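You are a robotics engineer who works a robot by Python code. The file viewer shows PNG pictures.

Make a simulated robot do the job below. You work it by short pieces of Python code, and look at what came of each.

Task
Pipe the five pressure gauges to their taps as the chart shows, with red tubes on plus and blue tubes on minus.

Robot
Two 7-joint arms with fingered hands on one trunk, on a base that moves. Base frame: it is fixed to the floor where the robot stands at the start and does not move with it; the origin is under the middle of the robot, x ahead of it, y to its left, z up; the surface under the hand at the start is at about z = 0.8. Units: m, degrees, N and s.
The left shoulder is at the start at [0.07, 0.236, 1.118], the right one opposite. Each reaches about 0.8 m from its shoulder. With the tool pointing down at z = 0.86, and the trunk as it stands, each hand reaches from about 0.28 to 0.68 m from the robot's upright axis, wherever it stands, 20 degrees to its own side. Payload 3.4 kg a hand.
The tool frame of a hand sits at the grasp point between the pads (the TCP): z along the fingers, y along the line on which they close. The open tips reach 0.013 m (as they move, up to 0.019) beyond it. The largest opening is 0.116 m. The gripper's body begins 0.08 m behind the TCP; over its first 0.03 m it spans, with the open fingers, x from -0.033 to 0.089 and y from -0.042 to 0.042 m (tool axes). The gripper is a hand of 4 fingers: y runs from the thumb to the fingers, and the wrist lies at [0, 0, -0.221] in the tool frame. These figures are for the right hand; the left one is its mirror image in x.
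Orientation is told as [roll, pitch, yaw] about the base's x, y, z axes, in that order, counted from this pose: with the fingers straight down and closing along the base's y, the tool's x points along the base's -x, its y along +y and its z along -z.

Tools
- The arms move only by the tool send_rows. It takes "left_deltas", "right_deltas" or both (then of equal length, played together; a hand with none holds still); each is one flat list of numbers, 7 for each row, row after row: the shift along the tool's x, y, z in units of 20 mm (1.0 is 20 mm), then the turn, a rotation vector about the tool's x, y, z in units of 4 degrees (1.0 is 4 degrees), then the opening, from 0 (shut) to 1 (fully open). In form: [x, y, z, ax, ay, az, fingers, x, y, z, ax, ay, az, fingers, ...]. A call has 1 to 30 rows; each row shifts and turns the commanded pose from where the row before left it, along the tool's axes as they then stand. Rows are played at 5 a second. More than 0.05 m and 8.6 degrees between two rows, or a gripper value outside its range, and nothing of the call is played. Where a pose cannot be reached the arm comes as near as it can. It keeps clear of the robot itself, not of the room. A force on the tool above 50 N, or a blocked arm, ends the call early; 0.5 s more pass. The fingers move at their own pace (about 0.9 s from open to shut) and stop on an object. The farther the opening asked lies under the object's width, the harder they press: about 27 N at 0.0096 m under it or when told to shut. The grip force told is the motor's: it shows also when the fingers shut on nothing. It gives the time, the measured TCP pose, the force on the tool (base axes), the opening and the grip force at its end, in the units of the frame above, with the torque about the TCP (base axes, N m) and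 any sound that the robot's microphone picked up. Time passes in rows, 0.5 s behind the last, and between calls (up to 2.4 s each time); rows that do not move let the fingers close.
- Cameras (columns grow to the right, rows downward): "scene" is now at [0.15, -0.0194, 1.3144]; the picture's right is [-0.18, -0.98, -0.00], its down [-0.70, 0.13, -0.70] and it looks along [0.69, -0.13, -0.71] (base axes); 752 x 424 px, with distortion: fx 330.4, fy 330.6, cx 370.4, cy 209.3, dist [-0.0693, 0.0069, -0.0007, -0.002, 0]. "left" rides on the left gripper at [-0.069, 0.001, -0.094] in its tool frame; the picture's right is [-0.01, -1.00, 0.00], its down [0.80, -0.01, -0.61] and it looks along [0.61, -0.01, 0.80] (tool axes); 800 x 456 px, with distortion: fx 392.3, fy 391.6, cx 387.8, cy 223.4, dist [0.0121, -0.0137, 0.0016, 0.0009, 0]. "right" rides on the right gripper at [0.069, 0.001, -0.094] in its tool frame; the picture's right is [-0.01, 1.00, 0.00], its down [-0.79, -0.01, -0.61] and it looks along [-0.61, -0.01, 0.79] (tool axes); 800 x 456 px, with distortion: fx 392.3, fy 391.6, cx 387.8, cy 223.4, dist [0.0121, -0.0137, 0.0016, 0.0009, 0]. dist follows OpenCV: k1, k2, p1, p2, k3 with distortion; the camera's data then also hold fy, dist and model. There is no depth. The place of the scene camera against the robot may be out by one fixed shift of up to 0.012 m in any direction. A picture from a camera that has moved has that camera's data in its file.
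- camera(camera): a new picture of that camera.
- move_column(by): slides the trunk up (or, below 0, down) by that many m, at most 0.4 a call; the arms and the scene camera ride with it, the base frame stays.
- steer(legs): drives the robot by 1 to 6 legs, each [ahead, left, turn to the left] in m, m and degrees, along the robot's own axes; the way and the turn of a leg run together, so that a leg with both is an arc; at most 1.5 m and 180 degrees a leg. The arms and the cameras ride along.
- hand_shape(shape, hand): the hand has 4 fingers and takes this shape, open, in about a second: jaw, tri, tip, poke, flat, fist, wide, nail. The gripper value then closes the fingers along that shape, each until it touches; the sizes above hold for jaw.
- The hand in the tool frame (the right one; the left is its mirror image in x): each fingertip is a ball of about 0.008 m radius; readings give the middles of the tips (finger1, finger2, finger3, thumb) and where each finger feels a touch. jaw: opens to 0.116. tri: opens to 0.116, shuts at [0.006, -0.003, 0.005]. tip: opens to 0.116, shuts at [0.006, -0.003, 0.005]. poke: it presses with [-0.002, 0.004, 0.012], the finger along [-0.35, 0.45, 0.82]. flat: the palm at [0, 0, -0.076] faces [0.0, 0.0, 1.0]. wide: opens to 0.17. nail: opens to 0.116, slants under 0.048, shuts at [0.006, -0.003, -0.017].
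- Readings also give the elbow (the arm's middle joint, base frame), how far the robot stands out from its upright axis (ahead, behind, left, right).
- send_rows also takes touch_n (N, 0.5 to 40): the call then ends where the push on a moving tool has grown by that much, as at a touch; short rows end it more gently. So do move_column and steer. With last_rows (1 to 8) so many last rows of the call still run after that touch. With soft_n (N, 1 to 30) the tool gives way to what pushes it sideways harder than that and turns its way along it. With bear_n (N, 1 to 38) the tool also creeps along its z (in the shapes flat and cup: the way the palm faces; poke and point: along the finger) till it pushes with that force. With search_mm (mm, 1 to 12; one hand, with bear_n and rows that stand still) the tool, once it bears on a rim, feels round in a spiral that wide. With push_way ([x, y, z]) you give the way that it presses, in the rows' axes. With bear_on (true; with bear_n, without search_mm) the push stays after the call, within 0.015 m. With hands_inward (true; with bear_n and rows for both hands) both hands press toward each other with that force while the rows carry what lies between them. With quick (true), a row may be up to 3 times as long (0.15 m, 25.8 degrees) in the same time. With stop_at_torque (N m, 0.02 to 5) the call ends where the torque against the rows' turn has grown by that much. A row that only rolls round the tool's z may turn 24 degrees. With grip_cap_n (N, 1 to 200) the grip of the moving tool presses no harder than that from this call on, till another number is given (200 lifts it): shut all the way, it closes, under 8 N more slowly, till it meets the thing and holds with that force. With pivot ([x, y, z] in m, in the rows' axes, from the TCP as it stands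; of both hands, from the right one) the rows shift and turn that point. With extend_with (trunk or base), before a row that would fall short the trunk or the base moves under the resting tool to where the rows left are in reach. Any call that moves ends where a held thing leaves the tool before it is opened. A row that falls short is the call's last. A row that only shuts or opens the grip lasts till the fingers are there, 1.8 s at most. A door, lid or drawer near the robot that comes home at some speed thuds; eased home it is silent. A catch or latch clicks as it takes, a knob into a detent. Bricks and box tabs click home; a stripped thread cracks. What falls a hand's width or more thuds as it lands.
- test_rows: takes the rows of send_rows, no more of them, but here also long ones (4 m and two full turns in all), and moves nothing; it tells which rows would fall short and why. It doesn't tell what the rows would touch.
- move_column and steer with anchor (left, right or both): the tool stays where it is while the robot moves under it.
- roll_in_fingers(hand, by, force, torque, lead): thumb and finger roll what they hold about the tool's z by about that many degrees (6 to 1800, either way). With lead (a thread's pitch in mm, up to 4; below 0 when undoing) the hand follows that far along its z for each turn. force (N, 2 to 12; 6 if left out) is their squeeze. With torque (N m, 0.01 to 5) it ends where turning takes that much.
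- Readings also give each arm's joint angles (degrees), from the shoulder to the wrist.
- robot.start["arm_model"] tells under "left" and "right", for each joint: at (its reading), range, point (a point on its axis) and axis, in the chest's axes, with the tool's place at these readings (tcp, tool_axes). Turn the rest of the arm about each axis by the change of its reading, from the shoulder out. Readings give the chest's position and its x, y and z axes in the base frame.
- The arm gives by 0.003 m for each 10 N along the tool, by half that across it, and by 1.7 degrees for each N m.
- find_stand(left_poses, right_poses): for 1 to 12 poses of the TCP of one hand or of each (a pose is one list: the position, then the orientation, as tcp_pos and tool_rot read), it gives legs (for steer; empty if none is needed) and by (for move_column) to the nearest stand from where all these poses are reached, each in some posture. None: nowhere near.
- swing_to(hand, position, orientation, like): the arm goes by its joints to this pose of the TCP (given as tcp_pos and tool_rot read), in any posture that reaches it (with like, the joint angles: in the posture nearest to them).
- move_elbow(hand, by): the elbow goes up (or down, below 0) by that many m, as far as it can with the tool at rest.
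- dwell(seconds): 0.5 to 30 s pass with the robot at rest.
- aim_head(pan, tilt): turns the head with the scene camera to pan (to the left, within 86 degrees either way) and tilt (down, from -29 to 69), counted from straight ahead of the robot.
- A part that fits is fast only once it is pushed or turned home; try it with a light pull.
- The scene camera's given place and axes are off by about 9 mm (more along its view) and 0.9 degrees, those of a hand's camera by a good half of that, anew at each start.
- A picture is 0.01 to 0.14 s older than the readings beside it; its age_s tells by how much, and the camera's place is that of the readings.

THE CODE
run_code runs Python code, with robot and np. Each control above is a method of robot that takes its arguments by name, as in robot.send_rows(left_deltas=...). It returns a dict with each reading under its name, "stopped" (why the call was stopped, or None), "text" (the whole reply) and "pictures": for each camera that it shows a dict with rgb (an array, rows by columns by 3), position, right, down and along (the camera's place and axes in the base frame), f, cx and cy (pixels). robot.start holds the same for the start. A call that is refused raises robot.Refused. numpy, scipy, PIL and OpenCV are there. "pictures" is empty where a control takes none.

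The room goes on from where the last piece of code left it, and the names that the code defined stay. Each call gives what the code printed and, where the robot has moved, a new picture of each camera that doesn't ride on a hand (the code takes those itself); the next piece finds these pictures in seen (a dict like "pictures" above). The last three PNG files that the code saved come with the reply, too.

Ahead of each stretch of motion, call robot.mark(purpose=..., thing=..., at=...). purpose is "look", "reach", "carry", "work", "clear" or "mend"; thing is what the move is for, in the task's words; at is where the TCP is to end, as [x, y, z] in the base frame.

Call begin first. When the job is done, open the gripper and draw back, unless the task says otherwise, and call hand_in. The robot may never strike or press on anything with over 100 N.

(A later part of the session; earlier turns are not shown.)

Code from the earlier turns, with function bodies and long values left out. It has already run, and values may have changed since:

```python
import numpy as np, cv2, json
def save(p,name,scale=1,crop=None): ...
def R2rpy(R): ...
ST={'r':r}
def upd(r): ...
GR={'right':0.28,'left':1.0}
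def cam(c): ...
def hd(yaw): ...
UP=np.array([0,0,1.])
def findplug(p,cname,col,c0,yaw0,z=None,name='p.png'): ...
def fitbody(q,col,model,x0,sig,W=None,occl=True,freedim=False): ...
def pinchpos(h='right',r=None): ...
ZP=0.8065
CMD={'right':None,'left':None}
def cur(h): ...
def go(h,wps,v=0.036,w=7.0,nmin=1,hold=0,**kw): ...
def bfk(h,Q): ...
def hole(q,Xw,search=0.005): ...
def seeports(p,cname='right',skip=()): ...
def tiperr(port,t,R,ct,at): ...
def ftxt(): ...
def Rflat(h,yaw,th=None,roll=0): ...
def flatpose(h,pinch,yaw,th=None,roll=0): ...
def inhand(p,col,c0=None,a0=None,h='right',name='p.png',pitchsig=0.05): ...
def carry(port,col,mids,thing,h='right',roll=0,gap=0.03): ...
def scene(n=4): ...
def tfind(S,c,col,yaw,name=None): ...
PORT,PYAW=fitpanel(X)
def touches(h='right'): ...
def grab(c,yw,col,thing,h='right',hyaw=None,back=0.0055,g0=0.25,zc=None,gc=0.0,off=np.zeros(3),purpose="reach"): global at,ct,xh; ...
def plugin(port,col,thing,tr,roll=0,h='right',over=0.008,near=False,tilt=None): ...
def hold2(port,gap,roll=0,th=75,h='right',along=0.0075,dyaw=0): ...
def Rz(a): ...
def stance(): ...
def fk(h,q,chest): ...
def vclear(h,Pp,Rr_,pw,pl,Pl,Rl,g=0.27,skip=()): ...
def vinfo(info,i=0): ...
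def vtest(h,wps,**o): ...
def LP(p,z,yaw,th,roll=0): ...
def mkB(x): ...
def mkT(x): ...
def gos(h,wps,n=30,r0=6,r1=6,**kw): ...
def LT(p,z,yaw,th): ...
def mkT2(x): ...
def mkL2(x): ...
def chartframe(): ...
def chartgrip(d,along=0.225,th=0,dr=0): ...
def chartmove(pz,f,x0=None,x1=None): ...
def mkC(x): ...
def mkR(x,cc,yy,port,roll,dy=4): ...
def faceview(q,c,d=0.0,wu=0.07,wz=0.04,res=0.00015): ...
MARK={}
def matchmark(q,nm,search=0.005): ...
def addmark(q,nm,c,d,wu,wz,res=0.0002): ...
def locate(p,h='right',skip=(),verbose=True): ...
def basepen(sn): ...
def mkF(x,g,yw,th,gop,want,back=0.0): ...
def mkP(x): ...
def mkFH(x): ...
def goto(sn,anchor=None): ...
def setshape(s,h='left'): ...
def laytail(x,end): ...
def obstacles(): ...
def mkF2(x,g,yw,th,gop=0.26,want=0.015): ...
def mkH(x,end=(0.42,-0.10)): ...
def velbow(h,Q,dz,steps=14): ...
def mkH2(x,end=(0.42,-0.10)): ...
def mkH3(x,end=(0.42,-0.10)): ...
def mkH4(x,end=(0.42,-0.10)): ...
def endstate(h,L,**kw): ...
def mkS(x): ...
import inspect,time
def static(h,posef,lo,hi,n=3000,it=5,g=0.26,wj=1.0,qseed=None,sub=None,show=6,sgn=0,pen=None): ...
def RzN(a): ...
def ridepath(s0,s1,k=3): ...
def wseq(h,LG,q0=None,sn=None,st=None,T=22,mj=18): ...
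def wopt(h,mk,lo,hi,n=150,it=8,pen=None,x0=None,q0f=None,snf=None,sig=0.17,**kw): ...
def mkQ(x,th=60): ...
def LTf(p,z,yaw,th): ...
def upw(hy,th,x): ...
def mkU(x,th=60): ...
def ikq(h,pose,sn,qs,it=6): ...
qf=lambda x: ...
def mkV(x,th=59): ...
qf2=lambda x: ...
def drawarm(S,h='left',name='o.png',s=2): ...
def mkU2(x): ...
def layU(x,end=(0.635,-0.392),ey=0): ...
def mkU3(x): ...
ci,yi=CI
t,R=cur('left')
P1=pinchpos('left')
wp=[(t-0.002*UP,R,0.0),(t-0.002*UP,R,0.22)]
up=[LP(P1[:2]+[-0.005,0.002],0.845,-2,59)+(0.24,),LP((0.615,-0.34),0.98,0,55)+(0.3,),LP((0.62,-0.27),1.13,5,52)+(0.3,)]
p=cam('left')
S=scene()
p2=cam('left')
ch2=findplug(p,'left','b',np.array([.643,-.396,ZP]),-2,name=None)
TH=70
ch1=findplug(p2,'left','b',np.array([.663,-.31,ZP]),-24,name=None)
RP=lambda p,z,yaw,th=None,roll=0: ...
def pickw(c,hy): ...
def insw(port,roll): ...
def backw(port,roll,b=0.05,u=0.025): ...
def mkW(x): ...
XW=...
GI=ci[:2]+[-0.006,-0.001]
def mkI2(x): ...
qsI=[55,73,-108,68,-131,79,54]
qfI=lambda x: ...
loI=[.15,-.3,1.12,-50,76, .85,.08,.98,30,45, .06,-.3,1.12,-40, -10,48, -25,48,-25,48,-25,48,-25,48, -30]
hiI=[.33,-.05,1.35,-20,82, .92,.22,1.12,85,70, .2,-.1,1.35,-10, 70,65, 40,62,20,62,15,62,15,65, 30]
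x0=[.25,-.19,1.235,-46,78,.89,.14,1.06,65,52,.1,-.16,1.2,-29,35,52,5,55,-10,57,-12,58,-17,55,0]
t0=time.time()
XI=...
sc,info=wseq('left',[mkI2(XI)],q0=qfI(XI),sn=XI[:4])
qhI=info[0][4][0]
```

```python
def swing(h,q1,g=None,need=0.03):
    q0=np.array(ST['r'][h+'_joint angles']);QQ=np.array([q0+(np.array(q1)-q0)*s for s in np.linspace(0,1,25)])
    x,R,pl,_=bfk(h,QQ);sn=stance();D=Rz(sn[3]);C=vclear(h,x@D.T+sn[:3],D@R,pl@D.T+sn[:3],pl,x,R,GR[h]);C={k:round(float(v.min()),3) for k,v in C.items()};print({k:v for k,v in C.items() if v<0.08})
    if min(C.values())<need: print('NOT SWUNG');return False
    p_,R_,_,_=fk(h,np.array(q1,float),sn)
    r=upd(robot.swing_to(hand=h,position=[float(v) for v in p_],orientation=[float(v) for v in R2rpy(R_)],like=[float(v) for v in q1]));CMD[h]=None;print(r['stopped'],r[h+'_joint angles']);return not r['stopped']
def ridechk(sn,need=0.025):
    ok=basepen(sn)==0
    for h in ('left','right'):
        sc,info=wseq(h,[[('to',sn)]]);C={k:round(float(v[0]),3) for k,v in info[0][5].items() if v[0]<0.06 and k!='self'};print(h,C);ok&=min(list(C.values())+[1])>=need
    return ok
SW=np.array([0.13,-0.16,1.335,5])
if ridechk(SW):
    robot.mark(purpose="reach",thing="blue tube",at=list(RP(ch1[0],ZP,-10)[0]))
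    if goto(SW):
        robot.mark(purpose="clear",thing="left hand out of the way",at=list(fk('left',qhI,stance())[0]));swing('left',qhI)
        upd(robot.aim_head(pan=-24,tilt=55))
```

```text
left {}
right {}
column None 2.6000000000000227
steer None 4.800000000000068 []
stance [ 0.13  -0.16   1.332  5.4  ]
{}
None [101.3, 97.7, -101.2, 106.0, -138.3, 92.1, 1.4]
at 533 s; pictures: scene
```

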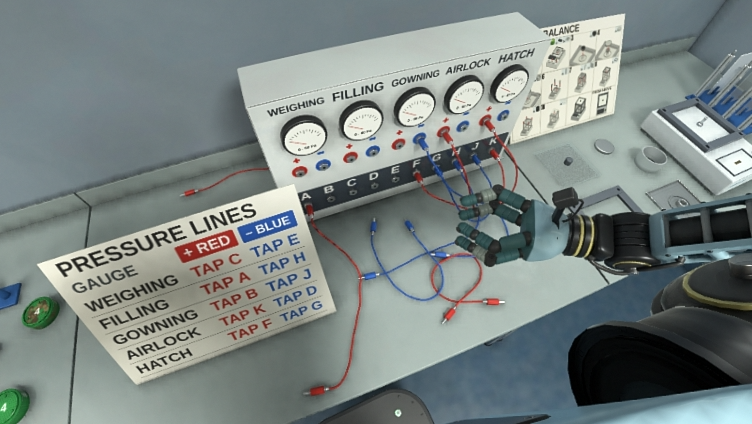

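```python
XW[4:8]=[0.575,-0.39,20,70];XW[9:13]=[10,70,6,72];L=mkW(XW);sc,info=wseq('right',[L[1:]]);vinfo(info)
wp=L[1][1]
if vtest('right',wp,g=0.25):
    robot.mark(purpose="reach",thing="blue tube",at=list(wp[-1][0]))
    go('right',[wp[0],wp[1]+(0.25,)]);p=cam('right');save(p,'r.png',1.5);c,yw=findplug(p,'right','b',ch1[0],ch1[1],name=None)
    if np.linalg.norm(c-ch1[0])<0.015: ok=grab(c,yw,'b',"blue tube",hyaw=-11,back=0.0055)
```

```text
marg 18 err 0.0000 spd 16 len 11 [33, 26, -95, 70, -38, -70, -142] {'table': 0.02}
  marg 23 err 0.0000 spd 12 len 3 [42, 42, -96, 83, -39, -54, -146] {'panel': 0.005, 'table': 0.027}
  marg 22 err 0.0000 spd 15 len 5 [33, 46, -101, 79, -55, -57, -128] {'panel': 0.014, 'table': 0.02}
  marg 18 err 0.0000 spd 11 len 11 [50, 79, -93, 96, -50, -29, -130] {'panel': 0.005, 'gauges': 0.005}
  marg 18 err 0.0000 spd 16 len 11 [33, 26, -95, 70, -37, -70, -142] {'table': 0.02}
13 ['every row is in reach']
right t 536.3 p [0.6573, -0.3101, 0.8748] rot [0.3, 69.9, 170.5] F [0.3, -0.2, 0.9] w 0.0297 gf 0.1 q [35.2, 34.6, -94.4, 86.6, -35.5, -75.2, -149.7] stop None []
plug [ 0.6688 -0.3108  0.8065] -24.9 fill 0.97
right t 537.6 p [0.6677, -0.3112, 0.8332] rot [0.5, 70.0, 169.6] F [0.1, 0.0, 0.7] w 0.0297 gf 0.0 q [33.4, 27.2, -94.6, 71.6, -37.3, -70.9, -143.8] stop None []
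plug [ 0.6678 -0.3115  0.8065] -24.3 fill 0.96
right t 539.2 p [0.6661, -0.3109, 0.8264] rot [0.5, 69.9, 169.6] F [-0.2, 0.3, -0.2] w 0.0299 gf 0.1 q [33.0, 26.4, -94.7, 70.1, -37.8, -70.5, -143.0] stop stopped in row 6 (right hand): the force on the tool changed by as much as was asked; the commanded pose now lies on the row's line, as far along as the tool got ["stopped in row 6 (right hand): the force on the tool changed by as much as was asked; the commanded pose now lies on the row's line, as far along as the tool got"]
right t 540.4 p [0.6656, -0.3111, 0.8262] rot [0.5, 70.0, 169.5] F [0.7, -0.6, 3.1] w 0.0296 gf 0.1 q [32.9, 26.3, -94.7, 69.9, -37.9, -70.4, -142.9] stop stopped in row 3 (right hand): the force on the tool changed by as much as was asked; the commanded pose now lies on the row's line, as far along as the tool got ['right_touch: [-, [-0.0242, 0.0243, 0.0105], [-0.0237, -0.0244, 0.0129], -]', "stopped in row 3 (right hand): the force on the tool changed by as much as was asked; the commanded pose now lies on the row's line, as far along as the tool got"]
pinch at [ 0.6638 -0.3108  0.8066] want [ 0.6628 -0.3093  0.808 ]
right t 542.3 p [0.6649, -0.3105, 0.8264] rot [0.6, 69.9, 169.6] F [0.2, 0.1, -0.5] w 0.0019 gf 26.6 q [32.9, 26.4, -94.7, 70.2, -37.8, -70.6, -143.1] stop None ['right_touch: [-, [-0.0177, 0.0072, 0.0054], [-0.019, -0.0055, 0.0042], -]']
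rise 0.00020320034883336557 0.0005753509062381701
in hand: along,lat,yaw,pitch,up [ 0.0045 -0.0001 -4.639   0.2995 -0.0009] fill 0.95
[[0.0193, 0.0043, 0.0037], [-0.0189, 0.0113, 0.0048], [-0.0188, -0.0116, 0.0036], [0.0189, -0.0046, 0.0031]]
grip True 0.022899999999999997 0.018349999999999998
at 542 s; pictures: scene, q.png, p.png, r.png
```

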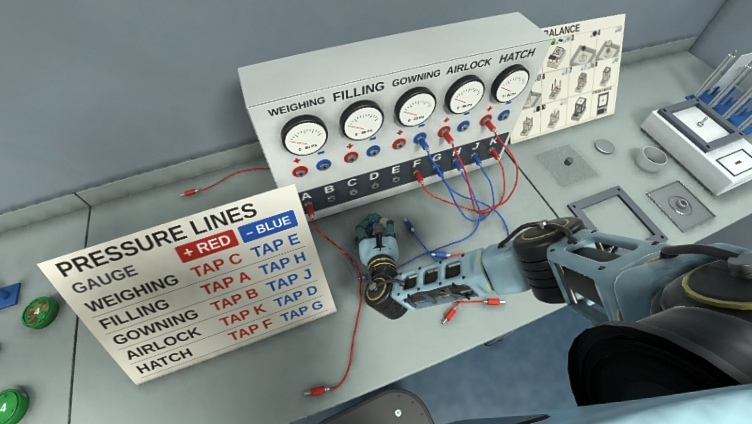

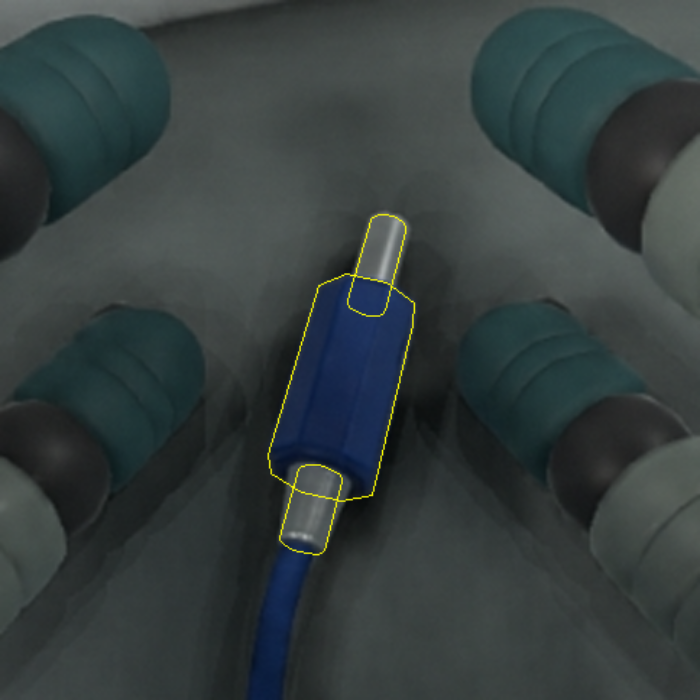

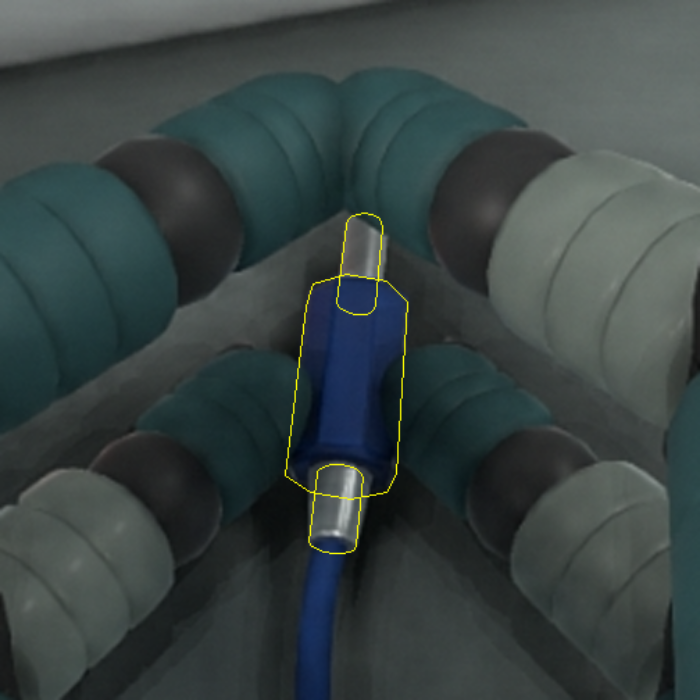

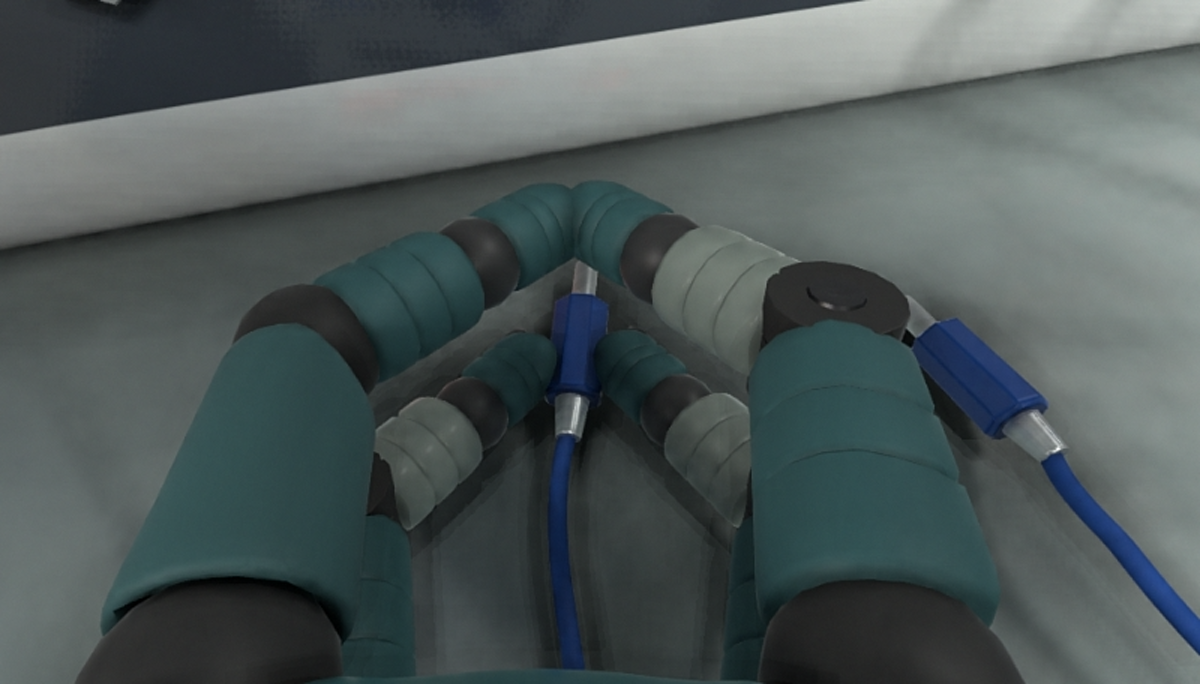

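```python
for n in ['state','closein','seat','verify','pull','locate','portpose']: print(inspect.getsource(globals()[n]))
tr=carry('D','b',[RP(c,ZP+0.04,-8)],"blue tube to tap D",gap=0.024)
```

```text
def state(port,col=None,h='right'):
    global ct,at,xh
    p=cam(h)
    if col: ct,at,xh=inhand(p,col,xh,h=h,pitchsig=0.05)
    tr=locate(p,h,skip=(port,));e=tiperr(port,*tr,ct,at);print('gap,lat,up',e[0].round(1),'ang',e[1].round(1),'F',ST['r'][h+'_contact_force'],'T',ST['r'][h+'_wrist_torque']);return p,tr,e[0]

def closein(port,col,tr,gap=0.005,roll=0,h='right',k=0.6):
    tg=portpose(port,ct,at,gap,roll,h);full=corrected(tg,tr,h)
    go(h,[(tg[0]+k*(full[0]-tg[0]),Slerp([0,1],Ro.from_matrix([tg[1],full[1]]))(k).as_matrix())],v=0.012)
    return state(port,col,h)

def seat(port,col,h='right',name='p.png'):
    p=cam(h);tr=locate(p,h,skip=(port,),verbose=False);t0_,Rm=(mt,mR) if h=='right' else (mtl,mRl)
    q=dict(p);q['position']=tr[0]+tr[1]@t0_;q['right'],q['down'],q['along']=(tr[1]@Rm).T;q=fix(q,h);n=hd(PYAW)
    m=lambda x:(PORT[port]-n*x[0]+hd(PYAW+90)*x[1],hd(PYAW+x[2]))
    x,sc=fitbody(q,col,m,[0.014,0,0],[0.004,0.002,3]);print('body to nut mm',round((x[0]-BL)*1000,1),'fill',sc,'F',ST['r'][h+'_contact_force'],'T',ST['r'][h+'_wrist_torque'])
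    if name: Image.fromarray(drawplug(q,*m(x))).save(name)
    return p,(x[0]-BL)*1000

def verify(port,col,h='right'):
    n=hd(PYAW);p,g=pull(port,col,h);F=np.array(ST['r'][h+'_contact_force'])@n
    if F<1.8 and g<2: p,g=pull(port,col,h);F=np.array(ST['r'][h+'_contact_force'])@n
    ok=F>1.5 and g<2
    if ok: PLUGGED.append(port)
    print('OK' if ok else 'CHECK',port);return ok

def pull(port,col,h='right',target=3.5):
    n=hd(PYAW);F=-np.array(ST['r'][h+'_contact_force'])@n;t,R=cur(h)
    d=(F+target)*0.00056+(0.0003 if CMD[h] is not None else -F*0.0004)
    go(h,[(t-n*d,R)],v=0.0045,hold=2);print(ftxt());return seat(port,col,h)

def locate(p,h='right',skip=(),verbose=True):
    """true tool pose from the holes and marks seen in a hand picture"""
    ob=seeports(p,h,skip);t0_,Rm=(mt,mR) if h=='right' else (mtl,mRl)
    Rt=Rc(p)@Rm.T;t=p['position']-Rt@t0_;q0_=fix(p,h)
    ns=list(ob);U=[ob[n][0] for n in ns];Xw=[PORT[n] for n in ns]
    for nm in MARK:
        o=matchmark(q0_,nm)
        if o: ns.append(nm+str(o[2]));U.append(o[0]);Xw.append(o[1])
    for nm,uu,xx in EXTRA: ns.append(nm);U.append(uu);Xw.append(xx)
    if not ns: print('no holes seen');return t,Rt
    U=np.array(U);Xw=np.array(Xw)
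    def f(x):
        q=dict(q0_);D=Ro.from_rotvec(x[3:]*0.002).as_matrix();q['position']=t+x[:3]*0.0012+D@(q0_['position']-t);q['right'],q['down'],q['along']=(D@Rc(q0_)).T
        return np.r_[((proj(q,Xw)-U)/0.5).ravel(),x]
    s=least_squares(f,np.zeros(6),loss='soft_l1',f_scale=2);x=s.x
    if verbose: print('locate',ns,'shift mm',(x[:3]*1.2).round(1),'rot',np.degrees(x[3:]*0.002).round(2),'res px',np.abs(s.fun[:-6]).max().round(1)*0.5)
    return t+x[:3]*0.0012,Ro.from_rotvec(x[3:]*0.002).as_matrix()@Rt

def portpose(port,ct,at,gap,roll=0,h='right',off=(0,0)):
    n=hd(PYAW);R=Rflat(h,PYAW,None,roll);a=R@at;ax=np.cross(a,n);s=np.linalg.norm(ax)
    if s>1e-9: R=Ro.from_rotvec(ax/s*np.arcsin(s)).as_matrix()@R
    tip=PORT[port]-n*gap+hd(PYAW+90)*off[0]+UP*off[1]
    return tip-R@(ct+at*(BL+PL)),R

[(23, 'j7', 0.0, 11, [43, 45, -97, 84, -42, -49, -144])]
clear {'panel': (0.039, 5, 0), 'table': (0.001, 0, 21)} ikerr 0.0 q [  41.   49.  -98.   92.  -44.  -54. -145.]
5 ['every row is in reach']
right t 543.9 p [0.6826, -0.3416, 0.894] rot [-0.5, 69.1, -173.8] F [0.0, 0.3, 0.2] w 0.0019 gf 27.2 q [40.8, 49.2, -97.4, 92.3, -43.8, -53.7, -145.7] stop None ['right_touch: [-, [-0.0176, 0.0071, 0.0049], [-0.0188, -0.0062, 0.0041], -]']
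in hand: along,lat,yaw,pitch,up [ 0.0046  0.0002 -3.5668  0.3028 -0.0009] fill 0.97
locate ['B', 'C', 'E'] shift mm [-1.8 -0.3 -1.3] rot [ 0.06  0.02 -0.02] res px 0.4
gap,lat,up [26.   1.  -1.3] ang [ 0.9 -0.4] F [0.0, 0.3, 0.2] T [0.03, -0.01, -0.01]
at 544 s; pictures: scene, p.png, r.png
```

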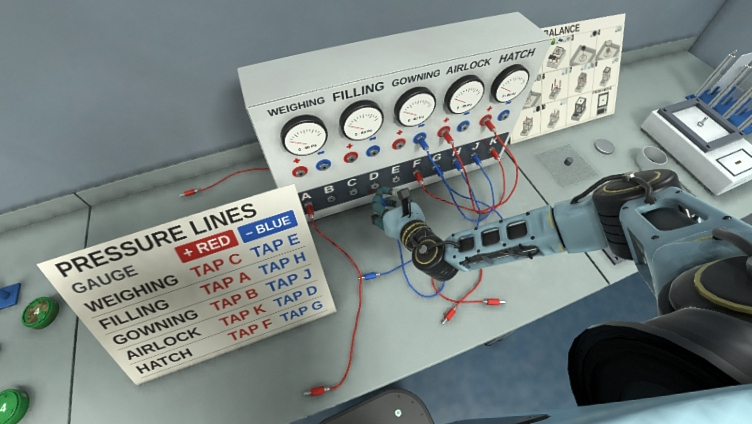

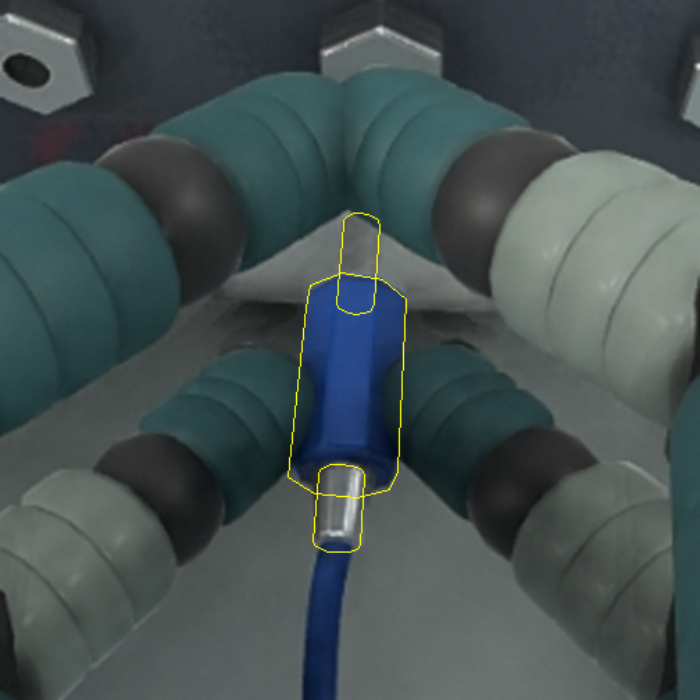

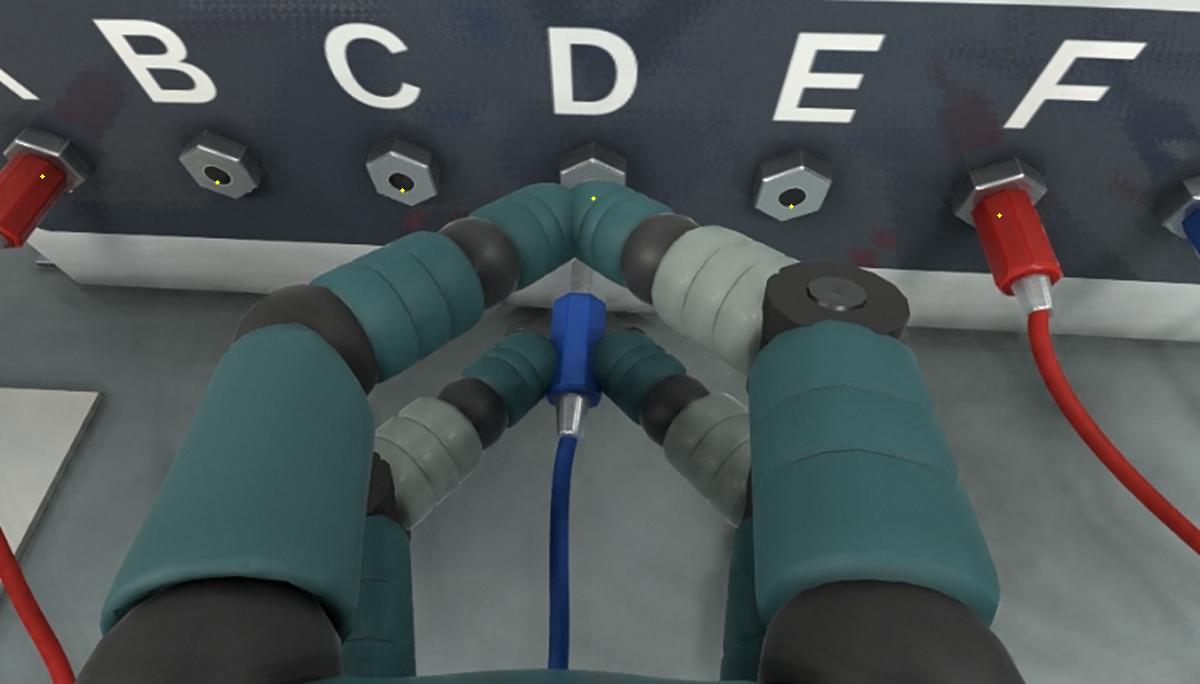

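```python
ok=plugin('D','b',"blue tube into tap D",tr,tilt=3);save(cam('right'),'r.png',1.5)
```

```text
right t 545.2 p [0.7048, -0.3419, 0.8957] rot [0.5, 69.6, -173.9] F [-0.5, 0.5, 0.3] w 0.0019 gf 27.0 q [41.9, 46.8, -96.3, 88.2, -42.4, -52.5, -146.1] stop None ['right_touch: [-, [-0.0185, 0.0069, 0.005], [-0.0187, -0.0067, 0.0043], -]']
in hand: along,lat,yaw,pitch,up [ 0.0047  0.0001 -3.3585  0.311  -0.0009] fill 0.96
locate ['B', 'C'] shift mm [-2.  -1.6  0.5] rot [ 0.07  0.01 -0.02] res px 0.7
gap,lat,up [ 5.  -1.5  1.1] ang [-0.1  0.3] F [-0.5, 0.5, 0.3] T [0.05, -0.02, -0.02]
right t 547.7 p [0.7135, -0.3398, 0.8905] rot [1.5, 71.4, -172.7] F [0.9, -0.1, -0.3] w 0.0019 gf 27.1 q [41.3, 44.6, -95.9, 84.5, -45.5, -52.4, -143.7] stop stopped in row 10 (right hand): the force on the tool changed by as much as was asked; the commanded pose now lies on the row's line, as far along as the tool got ['right_touch: [-, [-0.0192, 0.0062, 0.0021], [-0.0182, -0.0075, 0.0029], -]', "stopped in row 10 (right hand): the force on the tool changed by as much as was asked; the commanded pose now lies on the row's line, as far along as the tool got"]
["stopped in row 10 (right hand): the force on the tool changed by as much as was asked; the commanded pose now lies on the row's line, as far along as the tool got"]
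body to nut mm 21.2 fill 0.94 F [0.9, -0.1, -0.3] T [0.0, 0.0, -0.05]
NOT SEATED
at 549 s; pictures: scene, p.png, r.png
```

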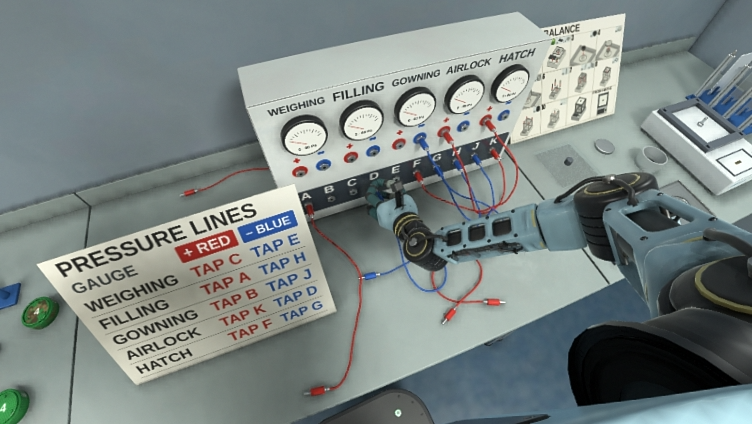

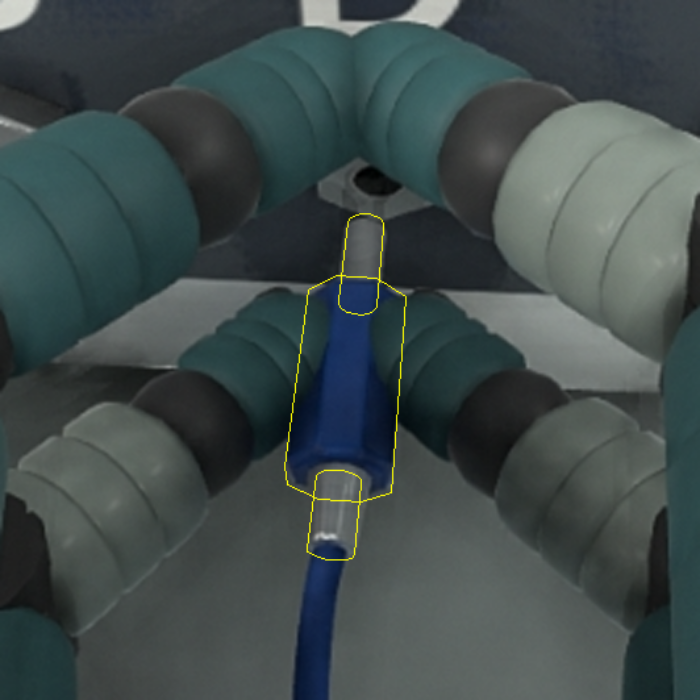

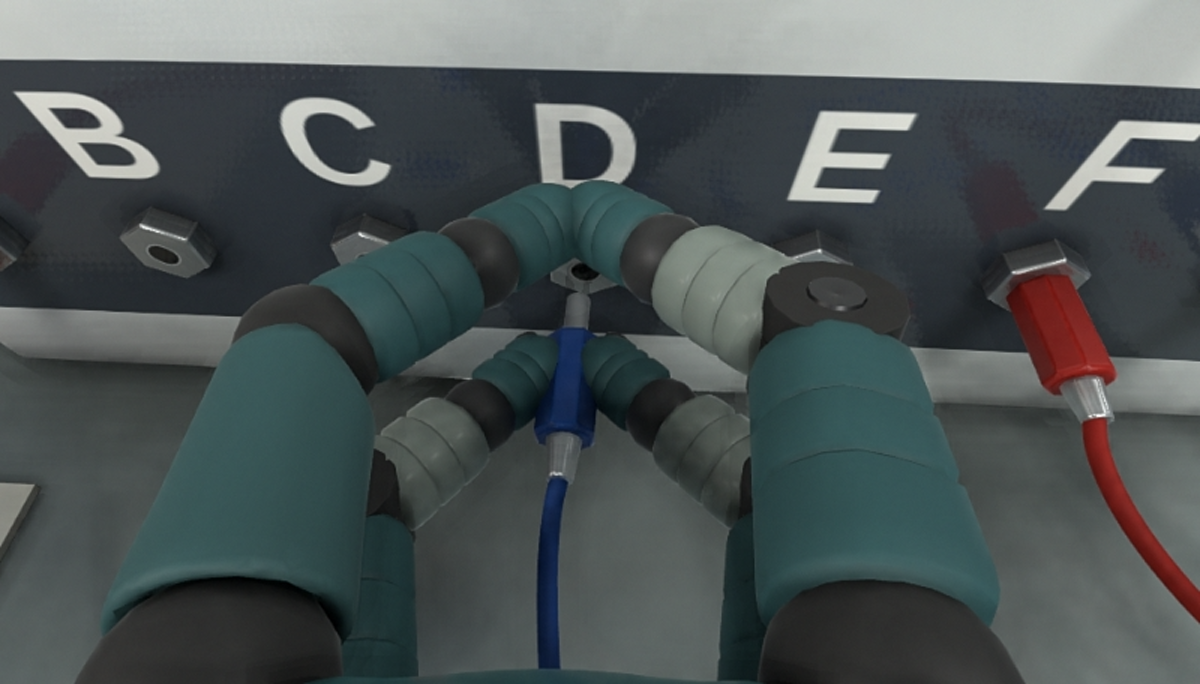

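```python
print(ST['r']['text'][:1500]);print(ST['r']['right_fingertips'],touches('right'))
ps=[cam('right') for i in range(3)];p=dict(ps[-1]);p['rgb']=np.mean([q['rgb'] for q in ps],0).round().astype(np.uint8)
ct,at,xh=inhand(p,'b',[-0.004,0,-4,0.3,-0.001],pitchsig=0.05)
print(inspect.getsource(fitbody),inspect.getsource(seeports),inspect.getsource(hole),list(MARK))
tr=locate(p,'right');print(tiperr('D',*tr,ct,at));save(p,'r.png',6,(310,150,460,340))
```

```text
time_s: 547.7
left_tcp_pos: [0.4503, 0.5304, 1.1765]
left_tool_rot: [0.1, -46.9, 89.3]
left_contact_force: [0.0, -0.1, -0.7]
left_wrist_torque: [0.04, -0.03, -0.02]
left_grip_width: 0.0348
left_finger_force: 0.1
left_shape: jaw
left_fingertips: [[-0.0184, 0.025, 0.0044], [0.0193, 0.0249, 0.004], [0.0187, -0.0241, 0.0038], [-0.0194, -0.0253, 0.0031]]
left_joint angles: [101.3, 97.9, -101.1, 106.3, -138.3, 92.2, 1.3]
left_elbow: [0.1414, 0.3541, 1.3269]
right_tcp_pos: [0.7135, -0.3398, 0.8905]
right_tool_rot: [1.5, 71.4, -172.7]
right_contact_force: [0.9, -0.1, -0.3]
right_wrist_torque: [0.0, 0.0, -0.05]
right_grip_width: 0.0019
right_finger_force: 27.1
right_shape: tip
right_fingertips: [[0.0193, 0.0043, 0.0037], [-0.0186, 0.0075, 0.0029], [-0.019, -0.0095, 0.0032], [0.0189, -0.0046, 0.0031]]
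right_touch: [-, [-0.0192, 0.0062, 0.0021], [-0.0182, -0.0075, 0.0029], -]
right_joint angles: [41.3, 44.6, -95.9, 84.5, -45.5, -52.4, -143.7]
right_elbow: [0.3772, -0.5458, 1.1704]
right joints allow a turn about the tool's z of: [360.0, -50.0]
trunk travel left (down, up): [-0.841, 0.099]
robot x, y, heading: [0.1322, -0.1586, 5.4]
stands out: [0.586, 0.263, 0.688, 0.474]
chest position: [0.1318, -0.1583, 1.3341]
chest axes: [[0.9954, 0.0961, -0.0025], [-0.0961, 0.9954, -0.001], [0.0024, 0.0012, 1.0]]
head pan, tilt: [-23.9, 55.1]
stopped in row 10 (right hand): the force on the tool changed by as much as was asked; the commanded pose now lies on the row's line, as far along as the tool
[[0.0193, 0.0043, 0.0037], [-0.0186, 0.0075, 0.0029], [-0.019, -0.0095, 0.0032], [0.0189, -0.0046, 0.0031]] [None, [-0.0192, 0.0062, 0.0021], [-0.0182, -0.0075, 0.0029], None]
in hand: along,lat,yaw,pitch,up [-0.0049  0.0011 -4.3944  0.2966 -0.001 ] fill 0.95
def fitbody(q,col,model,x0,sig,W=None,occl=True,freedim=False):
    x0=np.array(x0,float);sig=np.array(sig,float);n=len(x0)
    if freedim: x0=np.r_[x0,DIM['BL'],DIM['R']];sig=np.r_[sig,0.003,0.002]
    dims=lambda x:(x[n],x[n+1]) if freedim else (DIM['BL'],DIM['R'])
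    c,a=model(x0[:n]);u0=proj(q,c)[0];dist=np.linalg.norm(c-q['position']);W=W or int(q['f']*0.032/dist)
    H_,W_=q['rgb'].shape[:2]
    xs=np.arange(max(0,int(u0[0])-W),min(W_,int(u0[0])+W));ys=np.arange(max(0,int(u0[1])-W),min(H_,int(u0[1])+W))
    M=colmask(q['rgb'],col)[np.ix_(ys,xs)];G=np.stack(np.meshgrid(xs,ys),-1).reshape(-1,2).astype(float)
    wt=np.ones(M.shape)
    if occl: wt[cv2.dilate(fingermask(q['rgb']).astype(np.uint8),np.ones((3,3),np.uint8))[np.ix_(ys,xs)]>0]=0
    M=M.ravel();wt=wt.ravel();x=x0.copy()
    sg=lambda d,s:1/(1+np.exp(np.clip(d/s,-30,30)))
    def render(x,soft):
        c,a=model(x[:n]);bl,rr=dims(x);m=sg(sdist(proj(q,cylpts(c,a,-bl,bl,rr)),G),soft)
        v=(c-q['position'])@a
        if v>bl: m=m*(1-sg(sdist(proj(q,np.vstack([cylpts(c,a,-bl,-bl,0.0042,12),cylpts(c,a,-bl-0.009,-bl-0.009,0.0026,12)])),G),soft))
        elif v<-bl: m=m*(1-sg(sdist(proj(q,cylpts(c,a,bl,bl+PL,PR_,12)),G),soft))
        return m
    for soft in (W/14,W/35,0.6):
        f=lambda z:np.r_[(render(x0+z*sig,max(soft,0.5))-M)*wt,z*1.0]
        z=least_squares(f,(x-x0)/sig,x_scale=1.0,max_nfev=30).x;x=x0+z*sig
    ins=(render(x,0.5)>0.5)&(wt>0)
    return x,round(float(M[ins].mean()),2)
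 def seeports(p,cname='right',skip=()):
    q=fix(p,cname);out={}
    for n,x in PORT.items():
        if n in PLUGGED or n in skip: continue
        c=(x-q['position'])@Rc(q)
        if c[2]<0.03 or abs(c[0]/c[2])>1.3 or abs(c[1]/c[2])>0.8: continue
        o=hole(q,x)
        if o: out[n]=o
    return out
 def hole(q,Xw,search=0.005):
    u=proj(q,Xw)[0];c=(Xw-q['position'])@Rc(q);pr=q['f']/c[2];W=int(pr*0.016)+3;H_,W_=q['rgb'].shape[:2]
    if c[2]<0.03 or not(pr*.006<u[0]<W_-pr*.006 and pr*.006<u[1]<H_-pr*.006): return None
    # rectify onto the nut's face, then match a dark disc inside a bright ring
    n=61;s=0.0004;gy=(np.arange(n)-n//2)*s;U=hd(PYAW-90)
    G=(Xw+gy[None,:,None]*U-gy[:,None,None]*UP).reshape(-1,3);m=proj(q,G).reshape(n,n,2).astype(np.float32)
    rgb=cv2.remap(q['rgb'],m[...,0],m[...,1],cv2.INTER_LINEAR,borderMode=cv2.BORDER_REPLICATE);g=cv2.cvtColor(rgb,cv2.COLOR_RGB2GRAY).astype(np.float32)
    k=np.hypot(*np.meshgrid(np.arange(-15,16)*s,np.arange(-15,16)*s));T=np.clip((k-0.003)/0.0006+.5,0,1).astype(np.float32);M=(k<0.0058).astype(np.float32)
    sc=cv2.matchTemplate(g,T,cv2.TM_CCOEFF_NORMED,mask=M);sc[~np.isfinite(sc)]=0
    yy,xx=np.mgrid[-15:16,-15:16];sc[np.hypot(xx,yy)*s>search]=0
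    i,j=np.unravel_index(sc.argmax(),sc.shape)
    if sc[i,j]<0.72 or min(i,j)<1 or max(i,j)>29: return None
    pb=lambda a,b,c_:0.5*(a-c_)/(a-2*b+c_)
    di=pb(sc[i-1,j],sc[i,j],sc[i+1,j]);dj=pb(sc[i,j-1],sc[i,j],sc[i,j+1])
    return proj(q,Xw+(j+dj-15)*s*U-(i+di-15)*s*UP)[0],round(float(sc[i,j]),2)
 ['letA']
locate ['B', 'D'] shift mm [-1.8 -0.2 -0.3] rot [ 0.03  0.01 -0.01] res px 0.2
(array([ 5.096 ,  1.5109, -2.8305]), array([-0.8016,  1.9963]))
at 549 s; pictures: p.png, r.png
```

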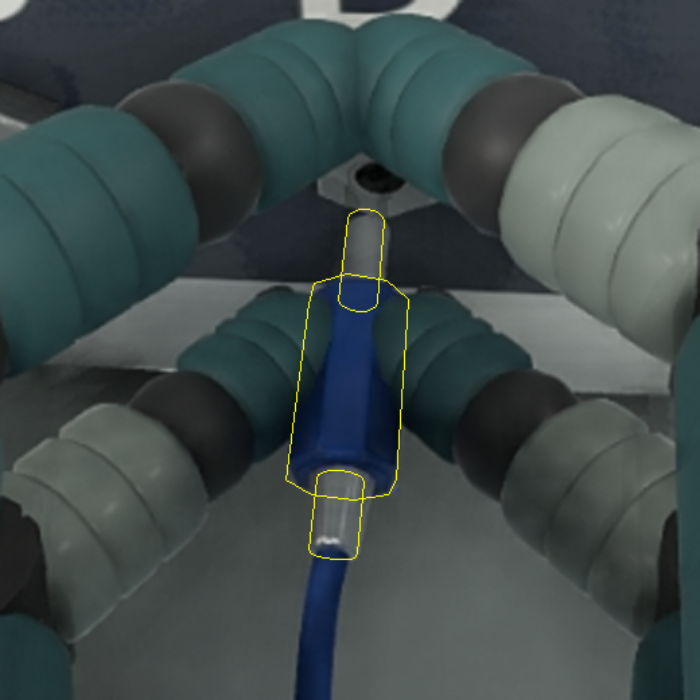

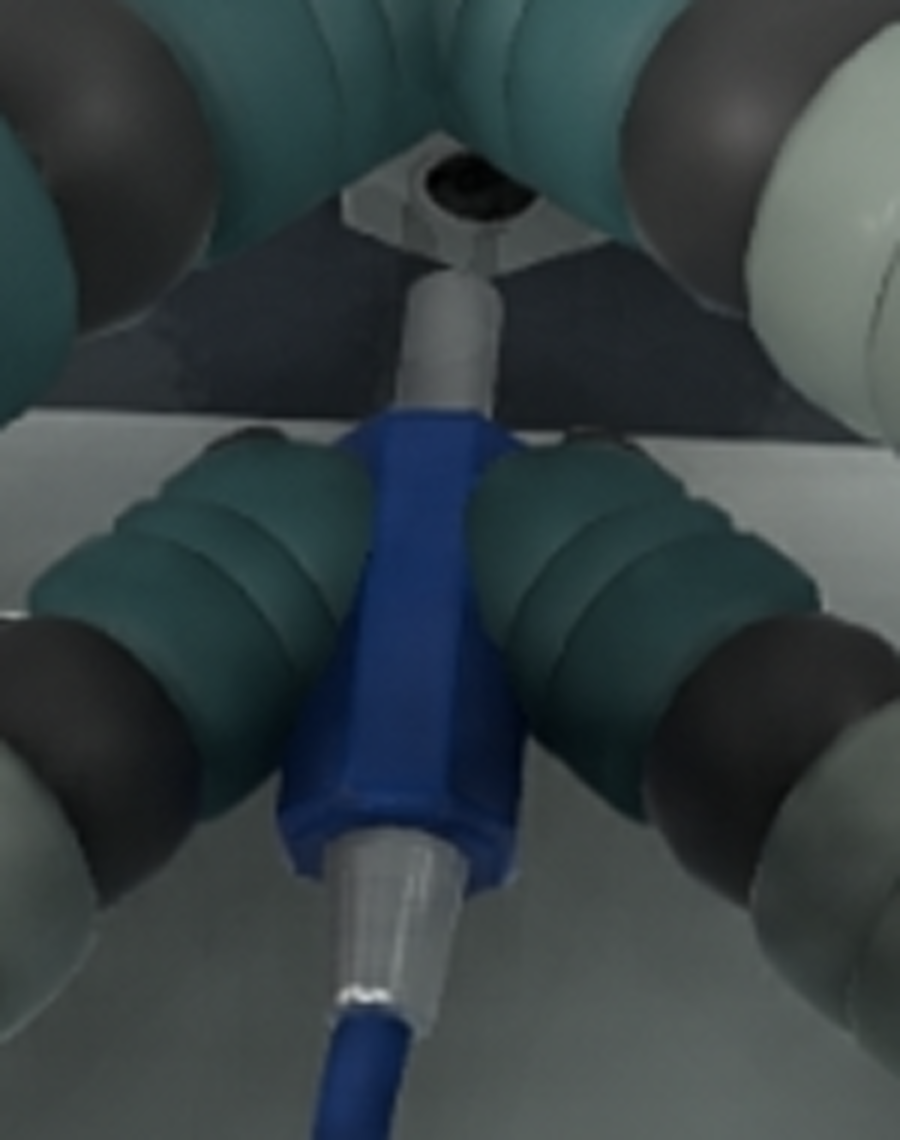

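```python
def state2(port,col,h='right',n=2,fit=True):
    global ct,at,xh
    ps=[cam(h) for i in range(n)];p=dict(ps[-1]);p['rgb']=np.mean([q['rgb'] for q in ps],0).round().astype(np.uint8)
    if fit: ct,at,xh=inhand(p,col,xh,h=h,pitchsig=0.05)
    tr=locate(p,h);e=tiperr(port,*tr,ct,at);print('gap,lat,up',e[0].round(1),'ang',e[1].round(1),'F',ST['r'][h+'_contact_force']);return p,tr,e[0]
n_=hd(PYAW);e=np.array([5.1,1.5,-2.8]);t,R=cur('right')
robot.mark(purpose="mend",thing="blue tube into tap D",at=list(t+n_*0.013))
go('right',[(t-(e[1]*hd(PYAW+90)+e[2]*UP)/1000+n_*0.0015,R)],v=0.003);p,tr,e=state2('D','b');save(p,'r.png',6,(310,150,460,340))
```

```text
right t 550.2 p [0.7132, -0.342, 0.8958] rot [1.5, 72.5, -172.7] F [-0.2, -0.2, -0.2] w 0.0019 gf 27.2 q [41.1, 44.8, -95.8, 84.3, -47.0, -52.9, -142.7] stop None ['right_touch: [-, [-0.0196, 0.0057, 0.0032], [-0.0197, -0.0075, 0.0026], -]']
in hand: along,lat,yaw,pitch,up [-0.0048  0.0012 -4.0323  0.2947 -0.001 ] fill 0.96
locate ['B', 'D'] shift mm [-0.4  0.2 -0.1] rot [ 0.04  0.   -0.05] res px 0.3
gap,lat,up [4.6 0.1 0.4] ang [-0.5  2.9] F [-0.2, -0.2, -0.2]
at 551 s; pictures: scene, p.png, r.png
```

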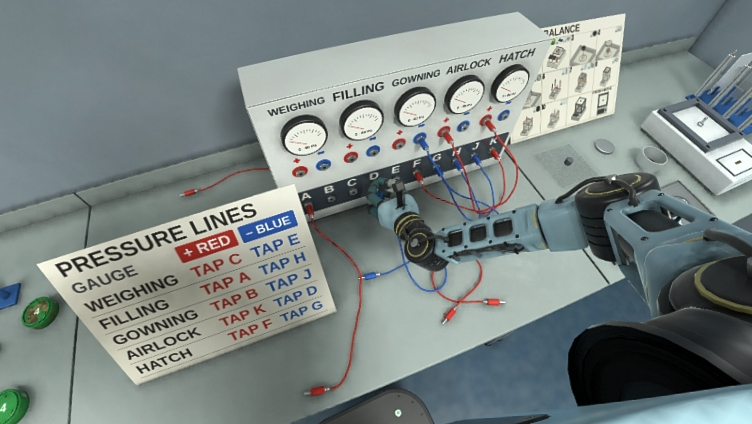

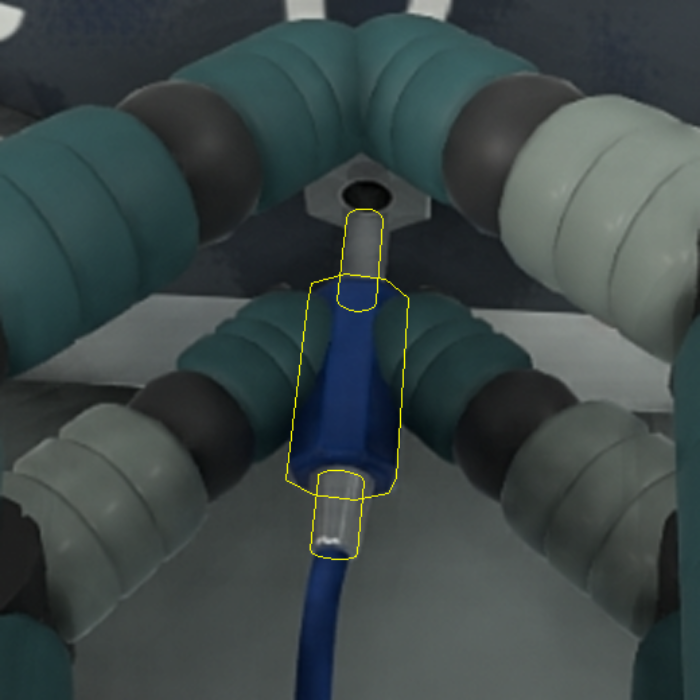

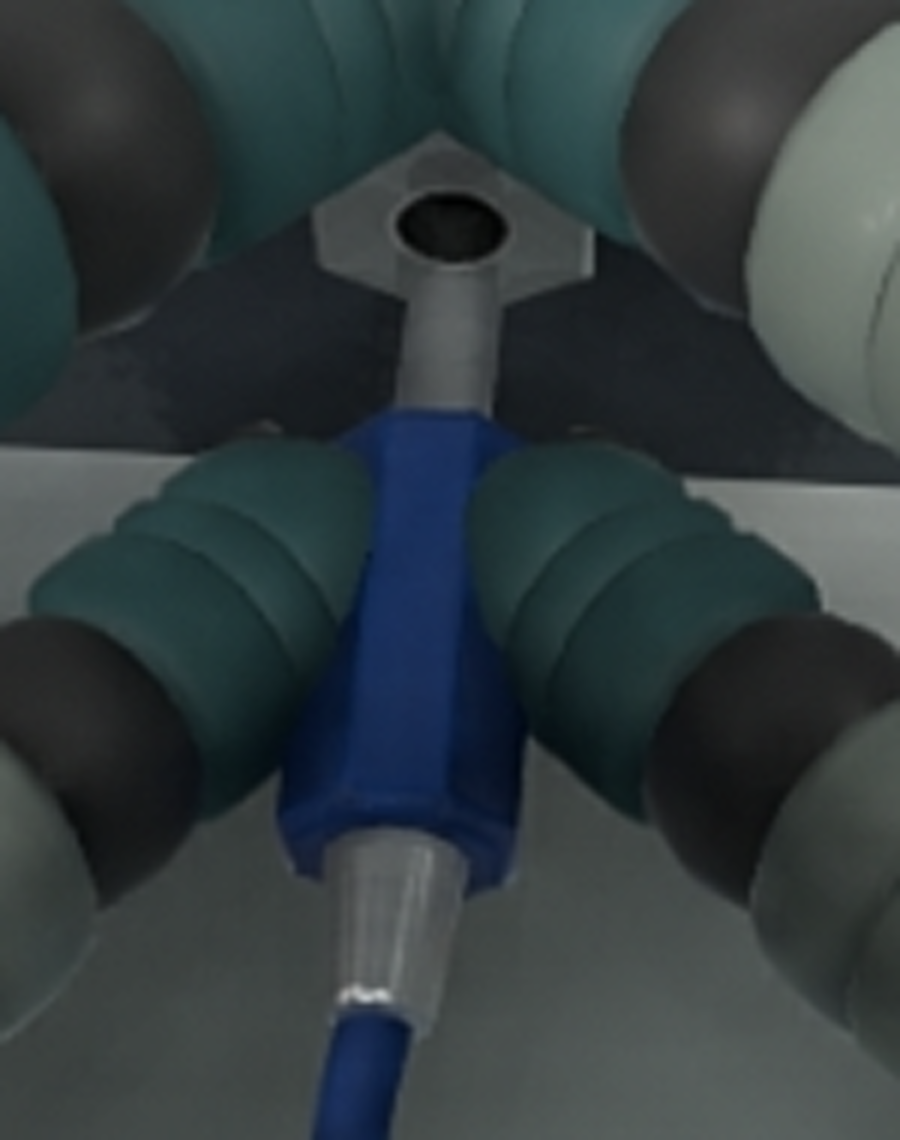

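```python
t,R=cur('right');r=go('right',[(t+n_*0.0135,R)],v=0.0025,touch_n=5);print(ftxt());p,tr,e=state2('D','b');save(p,'r.png',6,(310,150,460,340));print(ST['r']['right_fingertips'],touches('right'))
```

```text
right t 552.9 p [0.7233, -0.3391, 0.8945] rot [1.5, 72.5, -172.7] F [-1.3, 0.0, 1.3] w 0.0019 gf 27.0 q [41.7, 43.5, -95.4, 81.8, -46.7, -51.2, -142.4] stop stopped in row 7 (right hand): the force on the tool changed by as much as was asked; the commanded pose now lies on the row's line, as far along as the tool got ['right_touch: [-, [-0.0188, 0.0069, 0.0033], [-0.019, -0.0072, 0.003], -]', "stopped in row 7 (right hand): the force on the tool changed by as much as was asked; the commanded pose now lies on the row's line, as far along as the tool got"]
["stopped in row 7 (right hand): the force on the tool changed by as much as was asked; the commanded pose now lies on the row's line, as far along as the tool got"]
in hand: along,lat,yaw,pitch,up [-0.0051  0.0013 -3.4427  0.2961 -0.001 ] fill 0.96
locate ['B'] shift mm [-1.8  0.2 -0.9] rot [-0.01  0.01  0.03] res px 0.1
gap,lat,up [-7.2  1.2  0.2] ang [0.2 3. ] F [-1.3, 0.0, 1.3]
[[0.0193, 0.0043, 0.0037], [-0.0186, 0.0075, 0.0029], [-0.019, -0.0095, 0.0032], [0.0189, -0.0046, 0.0031]] [None, [-0.0188, 0.0069, 0.0033], [-0.019, -0.0072, 0.003], None]
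at 553 s; pictures: scene, p.png, r.png
```

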